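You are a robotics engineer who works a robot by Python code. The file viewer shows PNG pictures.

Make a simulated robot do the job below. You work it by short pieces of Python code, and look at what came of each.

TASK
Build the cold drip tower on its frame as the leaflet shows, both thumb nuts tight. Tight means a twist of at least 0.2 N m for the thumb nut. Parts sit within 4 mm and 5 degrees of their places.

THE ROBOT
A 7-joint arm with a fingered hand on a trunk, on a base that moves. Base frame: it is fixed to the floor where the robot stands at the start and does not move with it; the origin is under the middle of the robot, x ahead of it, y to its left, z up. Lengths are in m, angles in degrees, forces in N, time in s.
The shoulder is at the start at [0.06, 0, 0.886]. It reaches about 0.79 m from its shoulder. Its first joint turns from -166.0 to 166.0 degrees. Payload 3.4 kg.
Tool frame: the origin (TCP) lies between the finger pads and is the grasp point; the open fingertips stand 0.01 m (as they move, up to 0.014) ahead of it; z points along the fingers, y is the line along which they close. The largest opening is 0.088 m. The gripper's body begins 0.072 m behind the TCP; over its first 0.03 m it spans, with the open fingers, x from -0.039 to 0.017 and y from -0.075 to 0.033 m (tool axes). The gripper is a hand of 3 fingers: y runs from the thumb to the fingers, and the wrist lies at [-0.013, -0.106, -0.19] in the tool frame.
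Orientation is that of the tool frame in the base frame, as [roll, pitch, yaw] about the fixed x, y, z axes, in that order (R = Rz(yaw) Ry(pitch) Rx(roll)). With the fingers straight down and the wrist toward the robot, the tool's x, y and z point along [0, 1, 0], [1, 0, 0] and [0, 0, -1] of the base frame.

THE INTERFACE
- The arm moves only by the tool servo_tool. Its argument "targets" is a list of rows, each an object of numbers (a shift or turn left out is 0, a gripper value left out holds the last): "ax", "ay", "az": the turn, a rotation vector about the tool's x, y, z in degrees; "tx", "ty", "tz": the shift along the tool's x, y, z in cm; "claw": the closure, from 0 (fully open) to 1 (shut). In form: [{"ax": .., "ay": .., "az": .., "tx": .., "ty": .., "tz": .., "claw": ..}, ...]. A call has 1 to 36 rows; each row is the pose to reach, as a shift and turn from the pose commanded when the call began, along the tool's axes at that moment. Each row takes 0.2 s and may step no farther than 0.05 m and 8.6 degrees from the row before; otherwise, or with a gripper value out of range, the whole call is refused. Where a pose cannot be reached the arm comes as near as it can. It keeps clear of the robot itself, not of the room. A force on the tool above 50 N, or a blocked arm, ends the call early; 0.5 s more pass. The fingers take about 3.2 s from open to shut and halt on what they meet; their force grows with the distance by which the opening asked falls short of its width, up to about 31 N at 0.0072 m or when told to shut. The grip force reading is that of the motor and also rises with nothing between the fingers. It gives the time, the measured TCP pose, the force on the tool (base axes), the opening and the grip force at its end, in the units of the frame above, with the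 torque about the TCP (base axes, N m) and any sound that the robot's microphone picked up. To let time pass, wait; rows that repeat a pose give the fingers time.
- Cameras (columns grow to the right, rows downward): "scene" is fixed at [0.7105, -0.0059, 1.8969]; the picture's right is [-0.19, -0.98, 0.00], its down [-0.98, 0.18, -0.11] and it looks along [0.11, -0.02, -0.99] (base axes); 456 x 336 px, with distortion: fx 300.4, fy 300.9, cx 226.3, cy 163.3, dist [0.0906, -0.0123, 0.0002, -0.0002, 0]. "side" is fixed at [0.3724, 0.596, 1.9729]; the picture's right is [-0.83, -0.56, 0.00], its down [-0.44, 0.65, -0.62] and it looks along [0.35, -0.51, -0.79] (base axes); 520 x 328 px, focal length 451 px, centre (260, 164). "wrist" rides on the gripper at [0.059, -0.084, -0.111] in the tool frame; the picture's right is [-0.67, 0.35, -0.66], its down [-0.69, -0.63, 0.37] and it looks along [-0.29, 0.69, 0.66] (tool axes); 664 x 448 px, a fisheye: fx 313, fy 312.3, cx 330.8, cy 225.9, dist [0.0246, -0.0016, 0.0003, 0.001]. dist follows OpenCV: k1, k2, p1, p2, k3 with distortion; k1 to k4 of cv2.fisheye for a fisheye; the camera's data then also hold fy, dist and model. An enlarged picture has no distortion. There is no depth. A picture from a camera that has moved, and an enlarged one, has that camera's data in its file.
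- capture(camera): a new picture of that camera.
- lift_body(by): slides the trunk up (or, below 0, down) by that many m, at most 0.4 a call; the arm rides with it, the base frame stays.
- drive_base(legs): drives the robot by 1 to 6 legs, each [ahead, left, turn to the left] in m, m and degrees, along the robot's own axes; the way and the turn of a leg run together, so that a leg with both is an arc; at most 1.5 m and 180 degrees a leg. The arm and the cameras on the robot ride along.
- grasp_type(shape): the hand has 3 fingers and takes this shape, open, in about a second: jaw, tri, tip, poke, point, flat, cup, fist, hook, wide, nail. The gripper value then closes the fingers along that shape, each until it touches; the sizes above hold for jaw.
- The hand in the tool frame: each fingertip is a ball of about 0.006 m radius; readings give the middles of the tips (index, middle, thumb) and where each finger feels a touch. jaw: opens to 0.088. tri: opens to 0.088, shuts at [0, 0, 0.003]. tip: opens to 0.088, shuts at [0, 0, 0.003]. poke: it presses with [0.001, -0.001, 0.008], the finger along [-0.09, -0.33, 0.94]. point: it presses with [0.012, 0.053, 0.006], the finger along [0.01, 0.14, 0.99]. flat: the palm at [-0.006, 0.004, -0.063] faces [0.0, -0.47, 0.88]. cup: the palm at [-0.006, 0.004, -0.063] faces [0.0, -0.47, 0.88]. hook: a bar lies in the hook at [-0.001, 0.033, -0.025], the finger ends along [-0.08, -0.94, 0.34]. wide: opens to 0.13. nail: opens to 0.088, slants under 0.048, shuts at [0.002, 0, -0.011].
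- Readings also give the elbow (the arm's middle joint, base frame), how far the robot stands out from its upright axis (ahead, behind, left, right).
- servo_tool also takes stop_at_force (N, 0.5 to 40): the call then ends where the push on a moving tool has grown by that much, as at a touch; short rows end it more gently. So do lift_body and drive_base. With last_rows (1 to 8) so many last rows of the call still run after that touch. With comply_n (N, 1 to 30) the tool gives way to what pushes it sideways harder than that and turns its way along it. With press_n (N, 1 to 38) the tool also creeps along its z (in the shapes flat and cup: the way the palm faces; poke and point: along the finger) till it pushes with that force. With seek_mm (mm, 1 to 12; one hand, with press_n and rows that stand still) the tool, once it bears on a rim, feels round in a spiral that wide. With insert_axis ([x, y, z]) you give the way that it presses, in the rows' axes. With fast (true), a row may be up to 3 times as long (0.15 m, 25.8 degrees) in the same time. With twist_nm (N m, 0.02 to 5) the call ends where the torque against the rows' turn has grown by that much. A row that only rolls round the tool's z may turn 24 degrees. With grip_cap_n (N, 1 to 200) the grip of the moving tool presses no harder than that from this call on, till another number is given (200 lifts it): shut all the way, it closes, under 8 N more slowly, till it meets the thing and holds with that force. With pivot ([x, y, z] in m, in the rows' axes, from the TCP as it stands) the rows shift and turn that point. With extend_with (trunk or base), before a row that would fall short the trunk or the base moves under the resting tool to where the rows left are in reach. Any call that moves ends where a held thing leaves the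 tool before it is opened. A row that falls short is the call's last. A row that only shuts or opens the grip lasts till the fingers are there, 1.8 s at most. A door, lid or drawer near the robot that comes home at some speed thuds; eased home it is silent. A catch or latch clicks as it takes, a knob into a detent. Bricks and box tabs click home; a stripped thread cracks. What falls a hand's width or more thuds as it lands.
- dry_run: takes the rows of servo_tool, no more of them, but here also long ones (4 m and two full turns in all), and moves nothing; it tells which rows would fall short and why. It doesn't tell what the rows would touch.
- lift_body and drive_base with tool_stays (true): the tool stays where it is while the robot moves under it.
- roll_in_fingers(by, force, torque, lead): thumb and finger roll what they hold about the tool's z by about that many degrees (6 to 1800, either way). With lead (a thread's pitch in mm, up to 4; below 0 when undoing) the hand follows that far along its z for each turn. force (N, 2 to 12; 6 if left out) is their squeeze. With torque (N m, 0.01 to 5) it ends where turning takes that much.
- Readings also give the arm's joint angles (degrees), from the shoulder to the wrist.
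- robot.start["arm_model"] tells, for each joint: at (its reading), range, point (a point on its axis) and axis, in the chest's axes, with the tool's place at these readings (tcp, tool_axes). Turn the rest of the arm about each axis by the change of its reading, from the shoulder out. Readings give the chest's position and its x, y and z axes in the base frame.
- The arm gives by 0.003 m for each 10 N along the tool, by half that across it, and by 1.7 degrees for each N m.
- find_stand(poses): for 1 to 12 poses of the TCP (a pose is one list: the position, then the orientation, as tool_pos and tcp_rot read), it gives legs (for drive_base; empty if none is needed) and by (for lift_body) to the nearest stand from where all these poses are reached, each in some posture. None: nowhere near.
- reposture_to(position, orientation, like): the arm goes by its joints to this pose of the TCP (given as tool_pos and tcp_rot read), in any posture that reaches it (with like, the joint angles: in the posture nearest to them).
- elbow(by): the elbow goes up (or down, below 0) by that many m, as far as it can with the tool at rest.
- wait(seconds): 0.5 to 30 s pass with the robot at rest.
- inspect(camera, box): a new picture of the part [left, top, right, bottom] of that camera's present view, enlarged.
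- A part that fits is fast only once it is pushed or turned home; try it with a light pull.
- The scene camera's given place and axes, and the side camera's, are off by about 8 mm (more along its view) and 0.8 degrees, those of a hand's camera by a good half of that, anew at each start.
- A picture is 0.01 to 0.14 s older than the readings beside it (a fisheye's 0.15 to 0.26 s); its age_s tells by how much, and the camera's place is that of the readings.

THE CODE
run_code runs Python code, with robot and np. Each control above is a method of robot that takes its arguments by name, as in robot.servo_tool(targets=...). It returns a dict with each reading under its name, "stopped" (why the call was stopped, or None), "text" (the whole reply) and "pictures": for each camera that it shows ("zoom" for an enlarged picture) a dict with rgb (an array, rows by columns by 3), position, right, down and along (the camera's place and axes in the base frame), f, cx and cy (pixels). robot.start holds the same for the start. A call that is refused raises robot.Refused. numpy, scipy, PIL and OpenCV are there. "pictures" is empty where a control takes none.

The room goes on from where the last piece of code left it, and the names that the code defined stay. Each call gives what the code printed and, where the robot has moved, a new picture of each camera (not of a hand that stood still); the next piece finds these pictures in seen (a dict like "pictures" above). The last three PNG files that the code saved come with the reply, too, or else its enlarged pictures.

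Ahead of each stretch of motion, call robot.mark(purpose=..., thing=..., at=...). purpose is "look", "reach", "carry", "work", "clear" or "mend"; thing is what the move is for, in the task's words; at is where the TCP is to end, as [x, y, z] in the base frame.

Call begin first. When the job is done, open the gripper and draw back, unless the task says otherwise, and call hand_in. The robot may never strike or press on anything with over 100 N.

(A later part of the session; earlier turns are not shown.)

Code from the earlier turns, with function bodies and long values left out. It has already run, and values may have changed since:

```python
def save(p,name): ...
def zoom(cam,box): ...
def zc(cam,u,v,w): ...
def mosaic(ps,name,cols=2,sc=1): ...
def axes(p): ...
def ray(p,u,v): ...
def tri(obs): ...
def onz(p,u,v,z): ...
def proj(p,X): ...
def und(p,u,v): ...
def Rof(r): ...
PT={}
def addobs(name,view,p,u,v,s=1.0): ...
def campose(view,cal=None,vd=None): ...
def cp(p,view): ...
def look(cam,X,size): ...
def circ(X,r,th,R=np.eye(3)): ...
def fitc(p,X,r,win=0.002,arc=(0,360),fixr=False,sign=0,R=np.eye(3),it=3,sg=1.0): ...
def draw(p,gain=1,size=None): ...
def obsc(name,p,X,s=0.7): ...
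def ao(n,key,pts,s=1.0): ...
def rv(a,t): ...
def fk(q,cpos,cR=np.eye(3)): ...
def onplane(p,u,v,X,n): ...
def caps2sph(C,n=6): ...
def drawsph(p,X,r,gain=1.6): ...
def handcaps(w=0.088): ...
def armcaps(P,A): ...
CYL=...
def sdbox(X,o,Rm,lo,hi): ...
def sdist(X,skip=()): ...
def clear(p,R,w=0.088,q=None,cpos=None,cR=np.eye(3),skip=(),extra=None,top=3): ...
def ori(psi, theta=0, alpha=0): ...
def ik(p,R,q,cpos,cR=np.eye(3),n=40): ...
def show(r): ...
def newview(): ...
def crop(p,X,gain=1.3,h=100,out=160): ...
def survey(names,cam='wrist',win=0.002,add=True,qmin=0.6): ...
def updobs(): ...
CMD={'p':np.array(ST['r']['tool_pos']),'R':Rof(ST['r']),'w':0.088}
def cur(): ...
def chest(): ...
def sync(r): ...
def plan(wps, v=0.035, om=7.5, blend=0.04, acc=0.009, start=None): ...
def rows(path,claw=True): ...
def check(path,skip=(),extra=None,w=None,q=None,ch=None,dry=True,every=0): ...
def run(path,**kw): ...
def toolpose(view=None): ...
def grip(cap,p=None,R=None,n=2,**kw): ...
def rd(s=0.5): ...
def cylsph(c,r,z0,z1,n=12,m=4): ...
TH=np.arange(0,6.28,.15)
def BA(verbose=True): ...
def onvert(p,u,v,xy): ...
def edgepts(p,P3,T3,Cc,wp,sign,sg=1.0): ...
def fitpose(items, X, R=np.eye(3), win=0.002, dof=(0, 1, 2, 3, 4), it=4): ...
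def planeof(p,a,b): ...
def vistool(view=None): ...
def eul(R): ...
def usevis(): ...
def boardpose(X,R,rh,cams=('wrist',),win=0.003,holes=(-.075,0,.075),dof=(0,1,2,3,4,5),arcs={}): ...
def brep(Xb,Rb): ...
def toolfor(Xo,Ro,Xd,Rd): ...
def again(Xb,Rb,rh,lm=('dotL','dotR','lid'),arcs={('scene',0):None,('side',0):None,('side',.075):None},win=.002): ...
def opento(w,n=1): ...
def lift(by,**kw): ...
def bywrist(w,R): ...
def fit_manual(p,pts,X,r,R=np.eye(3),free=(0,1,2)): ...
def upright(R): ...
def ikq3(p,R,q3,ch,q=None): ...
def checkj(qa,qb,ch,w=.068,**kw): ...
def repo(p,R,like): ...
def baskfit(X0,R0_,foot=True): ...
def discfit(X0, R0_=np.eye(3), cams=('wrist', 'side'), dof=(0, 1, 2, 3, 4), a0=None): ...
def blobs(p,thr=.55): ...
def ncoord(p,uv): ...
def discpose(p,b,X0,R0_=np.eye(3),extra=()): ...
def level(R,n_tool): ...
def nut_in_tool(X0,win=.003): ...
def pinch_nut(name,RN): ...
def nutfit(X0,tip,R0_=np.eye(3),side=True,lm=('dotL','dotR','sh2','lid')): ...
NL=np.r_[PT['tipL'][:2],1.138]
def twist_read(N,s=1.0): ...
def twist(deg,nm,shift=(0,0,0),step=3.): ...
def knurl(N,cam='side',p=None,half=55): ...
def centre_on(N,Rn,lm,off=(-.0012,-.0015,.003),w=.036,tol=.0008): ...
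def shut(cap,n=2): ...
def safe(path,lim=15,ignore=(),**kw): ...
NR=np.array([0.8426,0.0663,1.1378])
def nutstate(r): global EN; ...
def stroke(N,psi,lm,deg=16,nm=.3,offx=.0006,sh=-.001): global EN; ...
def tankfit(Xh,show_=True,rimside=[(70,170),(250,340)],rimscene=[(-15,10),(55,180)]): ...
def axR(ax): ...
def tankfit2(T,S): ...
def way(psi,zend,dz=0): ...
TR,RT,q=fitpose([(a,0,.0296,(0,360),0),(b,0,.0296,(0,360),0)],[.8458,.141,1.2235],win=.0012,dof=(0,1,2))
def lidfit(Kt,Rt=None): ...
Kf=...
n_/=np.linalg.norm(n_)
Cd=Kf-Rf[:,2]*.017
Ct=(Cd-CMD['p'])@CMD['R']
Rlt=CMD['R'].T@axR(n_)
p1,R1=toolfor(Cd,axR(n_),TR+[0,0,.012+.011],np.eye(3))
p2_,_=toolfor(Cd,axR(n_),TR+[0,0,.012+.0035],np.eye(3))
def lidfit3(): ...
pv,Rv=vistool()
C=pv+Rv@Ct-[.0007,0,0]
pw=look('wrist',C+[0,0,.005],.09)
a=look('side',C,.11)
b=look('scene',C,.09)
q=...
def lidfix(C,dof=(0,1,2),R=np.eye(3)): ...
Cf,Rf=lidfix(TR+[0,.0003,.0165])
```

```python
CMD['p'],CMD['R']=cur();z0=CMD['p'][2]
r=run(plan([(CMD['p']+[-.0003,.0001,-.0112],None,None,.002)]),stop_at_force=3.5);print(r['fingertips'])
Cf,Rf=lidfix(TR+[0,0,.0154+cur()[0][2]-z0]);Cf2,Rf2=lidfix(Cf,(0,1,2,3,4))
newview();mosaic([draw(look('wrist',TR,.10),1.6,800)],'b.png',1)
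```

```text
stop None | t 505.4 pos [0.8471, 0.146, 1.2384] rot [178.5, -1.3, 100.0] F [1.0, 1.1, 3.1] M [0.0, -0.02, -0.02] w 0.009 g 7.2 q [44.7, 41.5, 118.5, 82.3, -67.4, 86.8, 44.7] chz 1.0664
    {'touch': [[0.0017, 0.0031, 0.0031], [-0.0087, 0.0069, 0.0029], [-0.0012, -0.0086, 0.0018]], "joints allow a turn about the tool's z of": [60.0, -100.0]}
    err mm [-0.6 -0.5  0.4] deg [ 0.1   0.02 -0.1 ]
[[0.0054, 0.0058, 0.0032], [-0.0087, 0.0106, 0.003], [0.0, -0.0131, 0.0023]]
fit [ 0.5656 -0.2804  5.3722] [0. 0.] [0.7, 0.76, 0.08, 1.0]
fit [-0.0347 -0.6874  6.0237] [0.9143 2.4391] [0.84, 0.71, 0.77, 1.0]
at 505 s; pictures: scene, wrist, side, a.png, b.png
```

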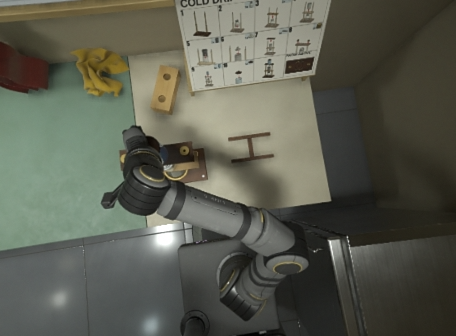

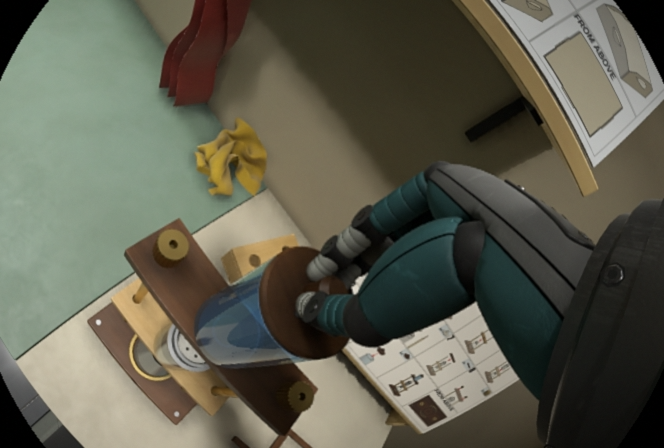

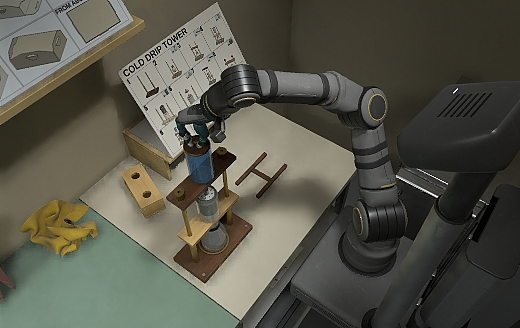

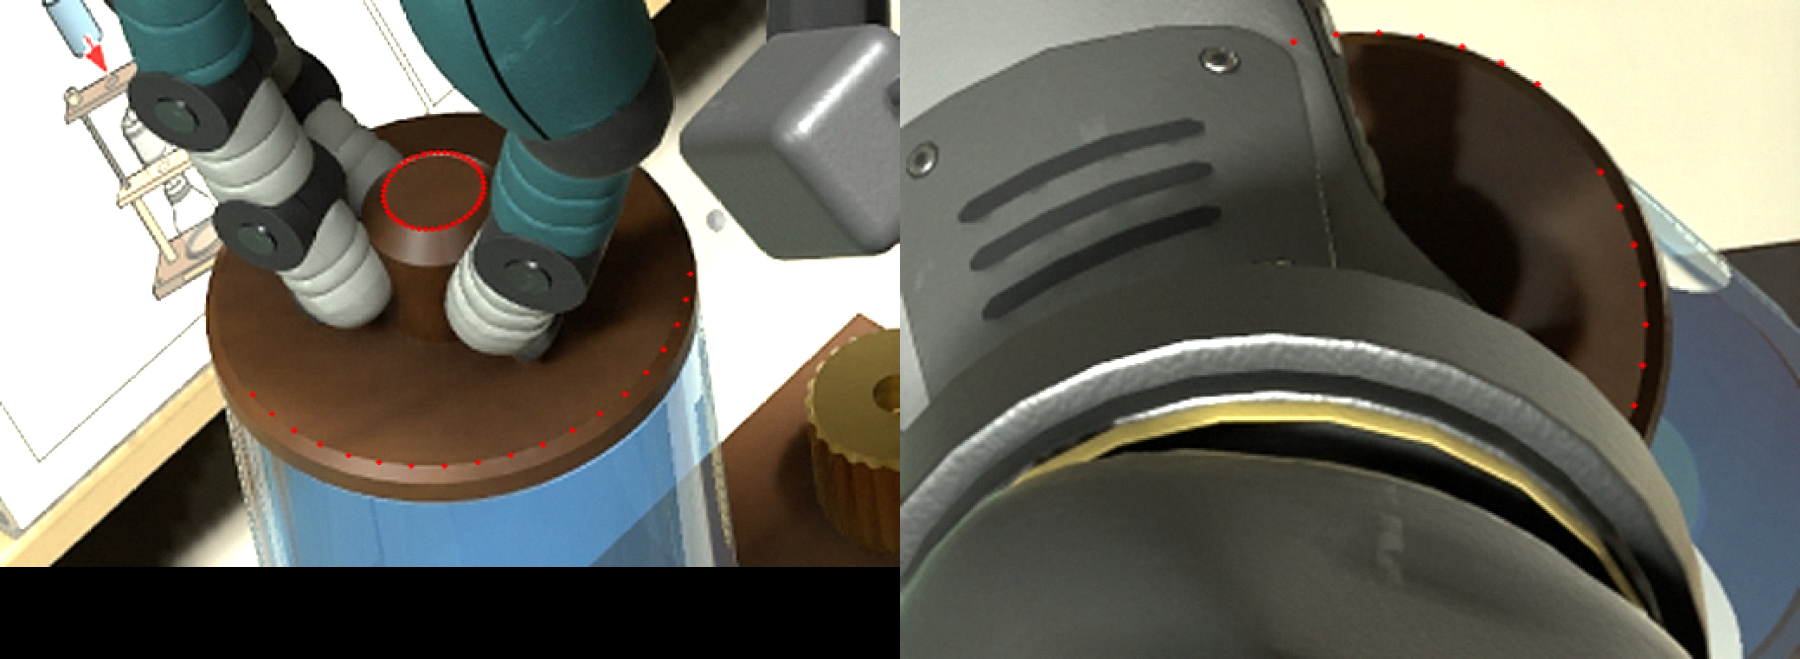

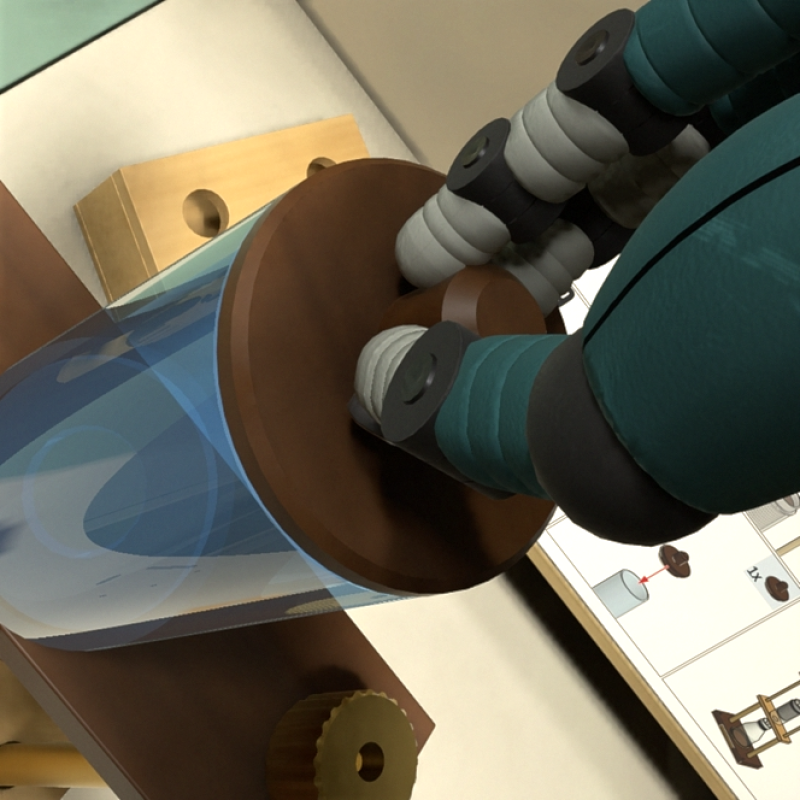

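```python
CYL['lid2']=(TR[:2].copy(),.03,1.223,1.229);CYL['knob2']=(TR[:2].copy(),.009,1.229,1.246)
pe=np.array([.735,.03,1.28]);Re=ori(35)
robot.mark(purpose='clear',thing='lid',at=[float(x) for x in pe])
r=opento(.042);print(r['fingertips'],r.get('touch'))
path=plan([(CMD['p']+[0,0,.052],CMD['R'],.055,.018),(pe,Re,.088)])
if safe(path[4:],12) and not r.get('touch'):
    t=robot.dry_run(targets=rows(path))['text'];print(t[:60])
    if t.startswith('every'): run(path)
```

```text
stop None | t 506.9 pos [0.8466, 0.146, 1.239] rot [178.6, -1.4, 100.0] F [0.3, 0.7, 0.1] M [0.01, -0.01, -0.02] w 0.0417 g 0.1 q [44.8, 41.6, 118.5, 82.5, -67.4, 86.8, 44.8] chz 1.0663
    {'mean force': [0.37, 0.25, 1.06], "joints allow a turn about the tool's z of": [60.0, -100.0]}
[[0.005, 0.0268, 0.0025], [-0.0093, 0.0277, 0.0026], [-0.0002, -0.0275, 0.0021]] None
rows 8 ikerr 0.003 qend [ 71.  56. 147.  91. -52.  99.  17.] [(33.8, 'knob2', 'i1', 1), (49.1, 'lid2', 'm1', 1), (54.5, 'blue2', 'i1', 2), (137.6, 'nutR', 'm1', 3), (145.0, 'postR', 'm1', 3)]
at 507 s; pictures: scene, wrist, side
```

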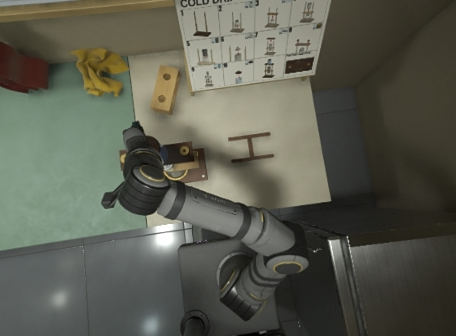

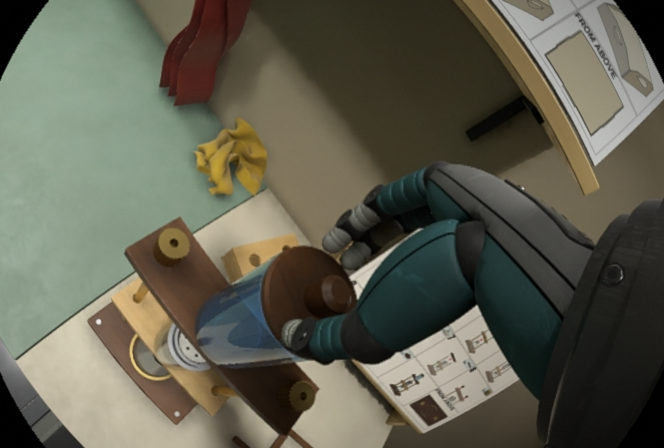

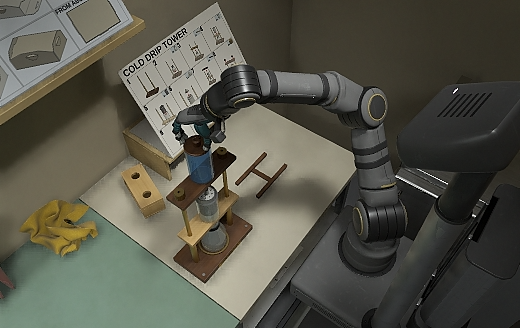

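```python
for pe,ps_ in [([.715,.15,1.28],0),([.715,.19,1.28],-10),([.73,.22,1.28],-15)]:
    pe=np.array(pe);Re=ori(ps_)
    path=plan([(CMD['p']+[0,0,.052],CMD['R'],.055,.018),(pe,Re,.088)])
    if safe(path,12,ignore=('lid2','knob2','blue2')) and safe(path[4:],12):
        t=robot.dry_run(targets=rows(path))['text'];print(t[:60])
        if t.startswith('every'):
            robot.mark(purpose='clear',thing='lid',at=[float(x) for x in pe]);run(path);break
```

```text
rows 11 ikerr 0.0 qend [ 56.  34. 142.  88. -61. 105.  63.] [(3.1, 'lid2', 't1', 0), (8.6, 'blue2', 't1', 0), (9.0, 'knob2', 't1', 0), (108.9, 'nutL', 'i1', 0), (113.6, 'nutR', 't1', 0)]
rows 7 ikerr 0.0 qend [ 56.  34. 142.  88. -61. 105.  63.] [(31.9, 'knob2', 'm1', 1), (46.8, 'lid2', 'm1', 2), (52.2, 'blue2', 'm1', 2), (147.9, 'nutL', 'i1', 1), (152.8, 'nutR', 'm1', 1)]
every row is in reach
fingertips at the last pose, as now be
stop None | t 509.6 pos [0.7149, 0.1496, 1.278] rot [179.8, -0.1, 90.0] F [0.3, -0.6, -0.1] M [0.01, 0.0, 0.01] w 0.0835 g 0.0 q [56.2, 35.1, 142.1, 89.4, -60.9, 104.5, 63.6] chz 1.0659
    {"joints allow a turn about the tool's z of": [50.0, -130.0]}
    err mm [-0.1 -0.4 -2. ] deg [ 0.1 -0.2 -0. ]
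at 510 s; pictures: scene, wrist, side
```

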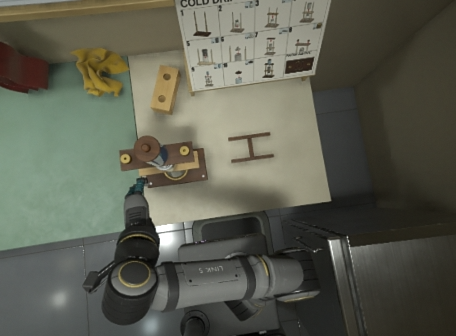

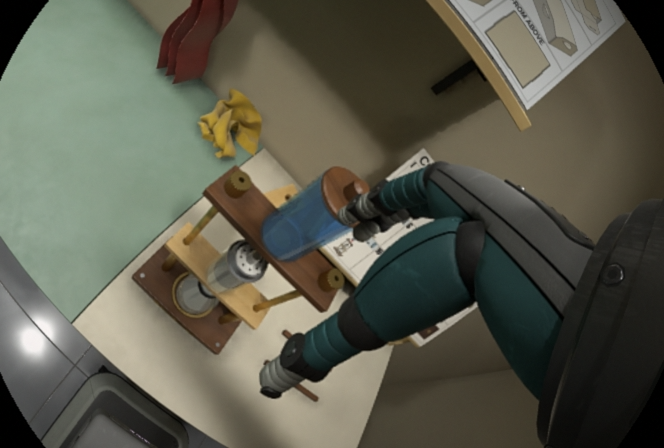

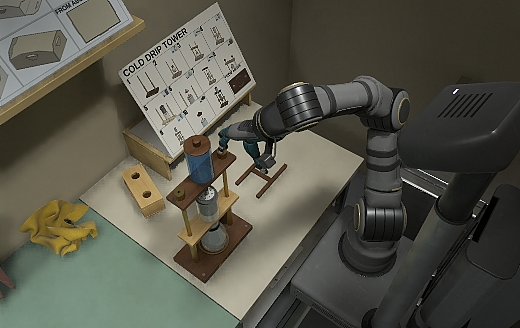

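```python
C=TR+[0,0,.0054];a=look('side',C,.11);b=look('scene',C,.10)
Cf,Rf,q=fitpose([(a,.017,.006,(0,360),0),(a,0,.0285,(70,220),0),(b,.017,.006,(0,360),0),(b,0,.0285,(0,360),-1)],C,win=.0009,dof=(0,1,2,3,4));print('lid',(Cf-TR)*1000,np.degrees(Rf[:2,2]),q,'vs frame centre',(Cf-PT['ring'])[:2]*1000)
newview();survey(['dotL','dotR','nl','nr'],win=.003);BA(False)
for cam in('side','scene'): survey(['dotL','dotR','nl','nr'],cam=cam,win=.002,add=False)
for N in (NL,NR):
    try: print(knurl(N))
    except Exception as e: print('knurl',e)
s=look('side',[.845,.14,1.04],.6);w_=look('wrist',[.845,.14,1.08],.28);l=look('scene',[1.13,-.28,.97],.25);t=look('scene',[.845,.14,1.08],.28)
mosaic([draw(s,1.25,1000),draw(w_,1.3,700),draw(l,1.2,900),draw(t,1.2,900)],'final.png',2)
```

```text
lid [ 0.2098 -1.0889  4.9924] [0.8822 0.4067] [0.89, 0.71, 0.86, 0.76] vs frame centre [ 0.5132 -2.1193]
dotL [-1.7 -1. ] 4.02 1.0  | dotR [-2.  -1.2] 4.03 1.0  | nl [-1.4 -0.5] 3.34 0.96  | nr [-1.6 -0.7] 3.34 1.0  | 
rms 0.31 bad []
dotL [-0. -0.] 4.03 1.0  | dotR [0.1 0.1] 4.01 1.0  | nl [-0.3  0.2] 3.35 0.84  | nr [ 0.4 -0.1] 4.13 0.42 REJ | 
dotL [-0. -0.] 4.04 1.0  | dotR [-0.  0.] 4.05 1.0  | nl [-0.5  0.2] 3.32 1.0  | nr [-0.7  0.2] 3.36 1.0  | 
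knurl side 3.5 amp 2866 0.84
3.4669482135957708
knurl side 2.1 amp 1789 0.3
2.106121623867214
at 510 s; pictures: final.png
```

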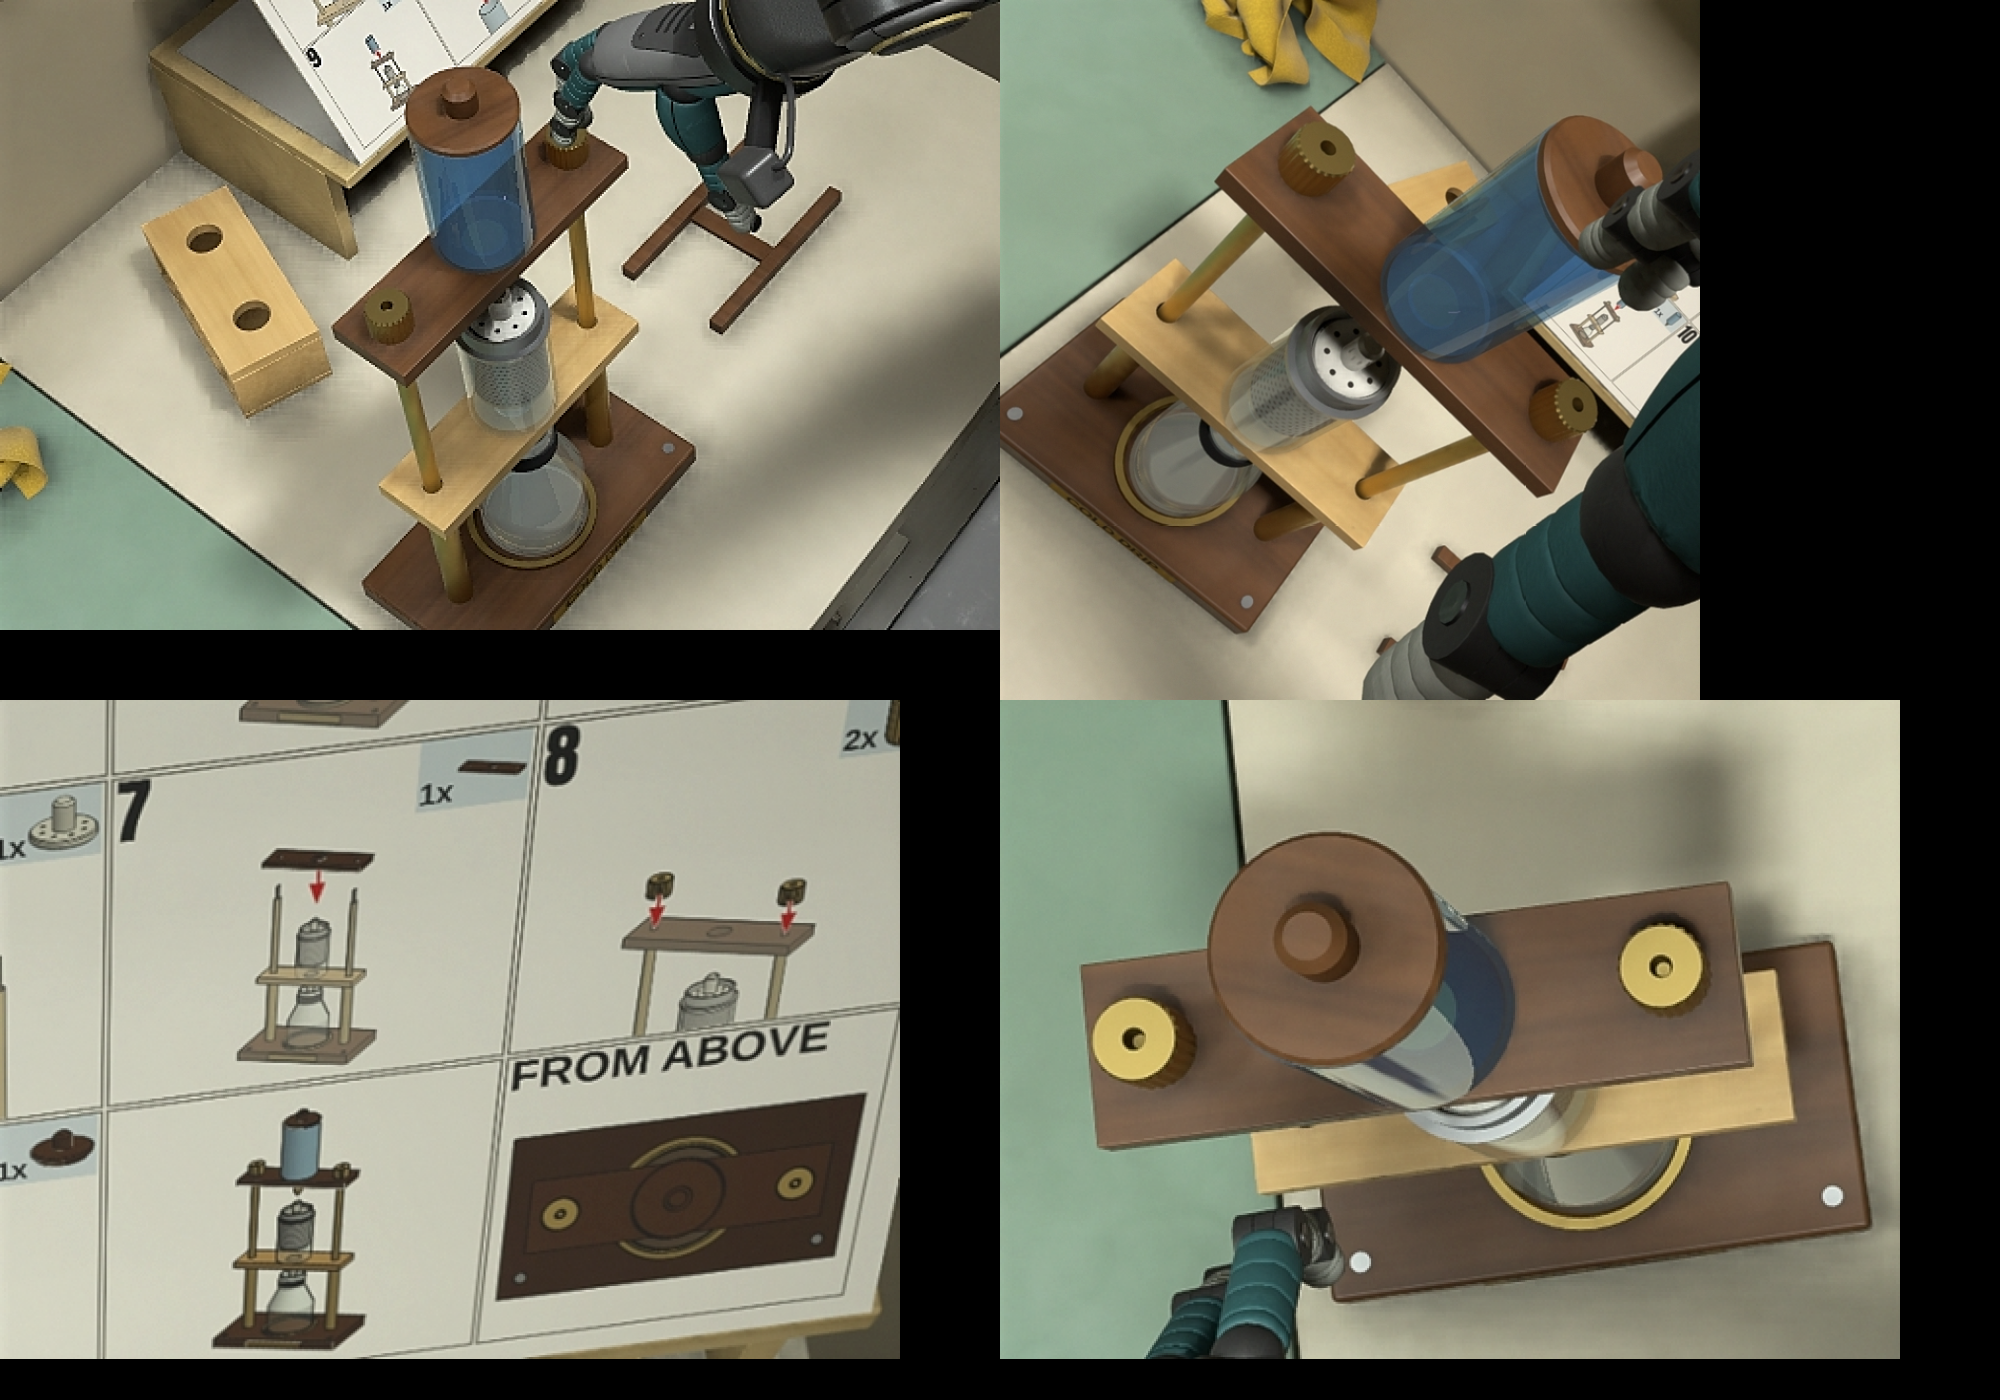

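Request:
hand_in()

```text
Handed in.
```

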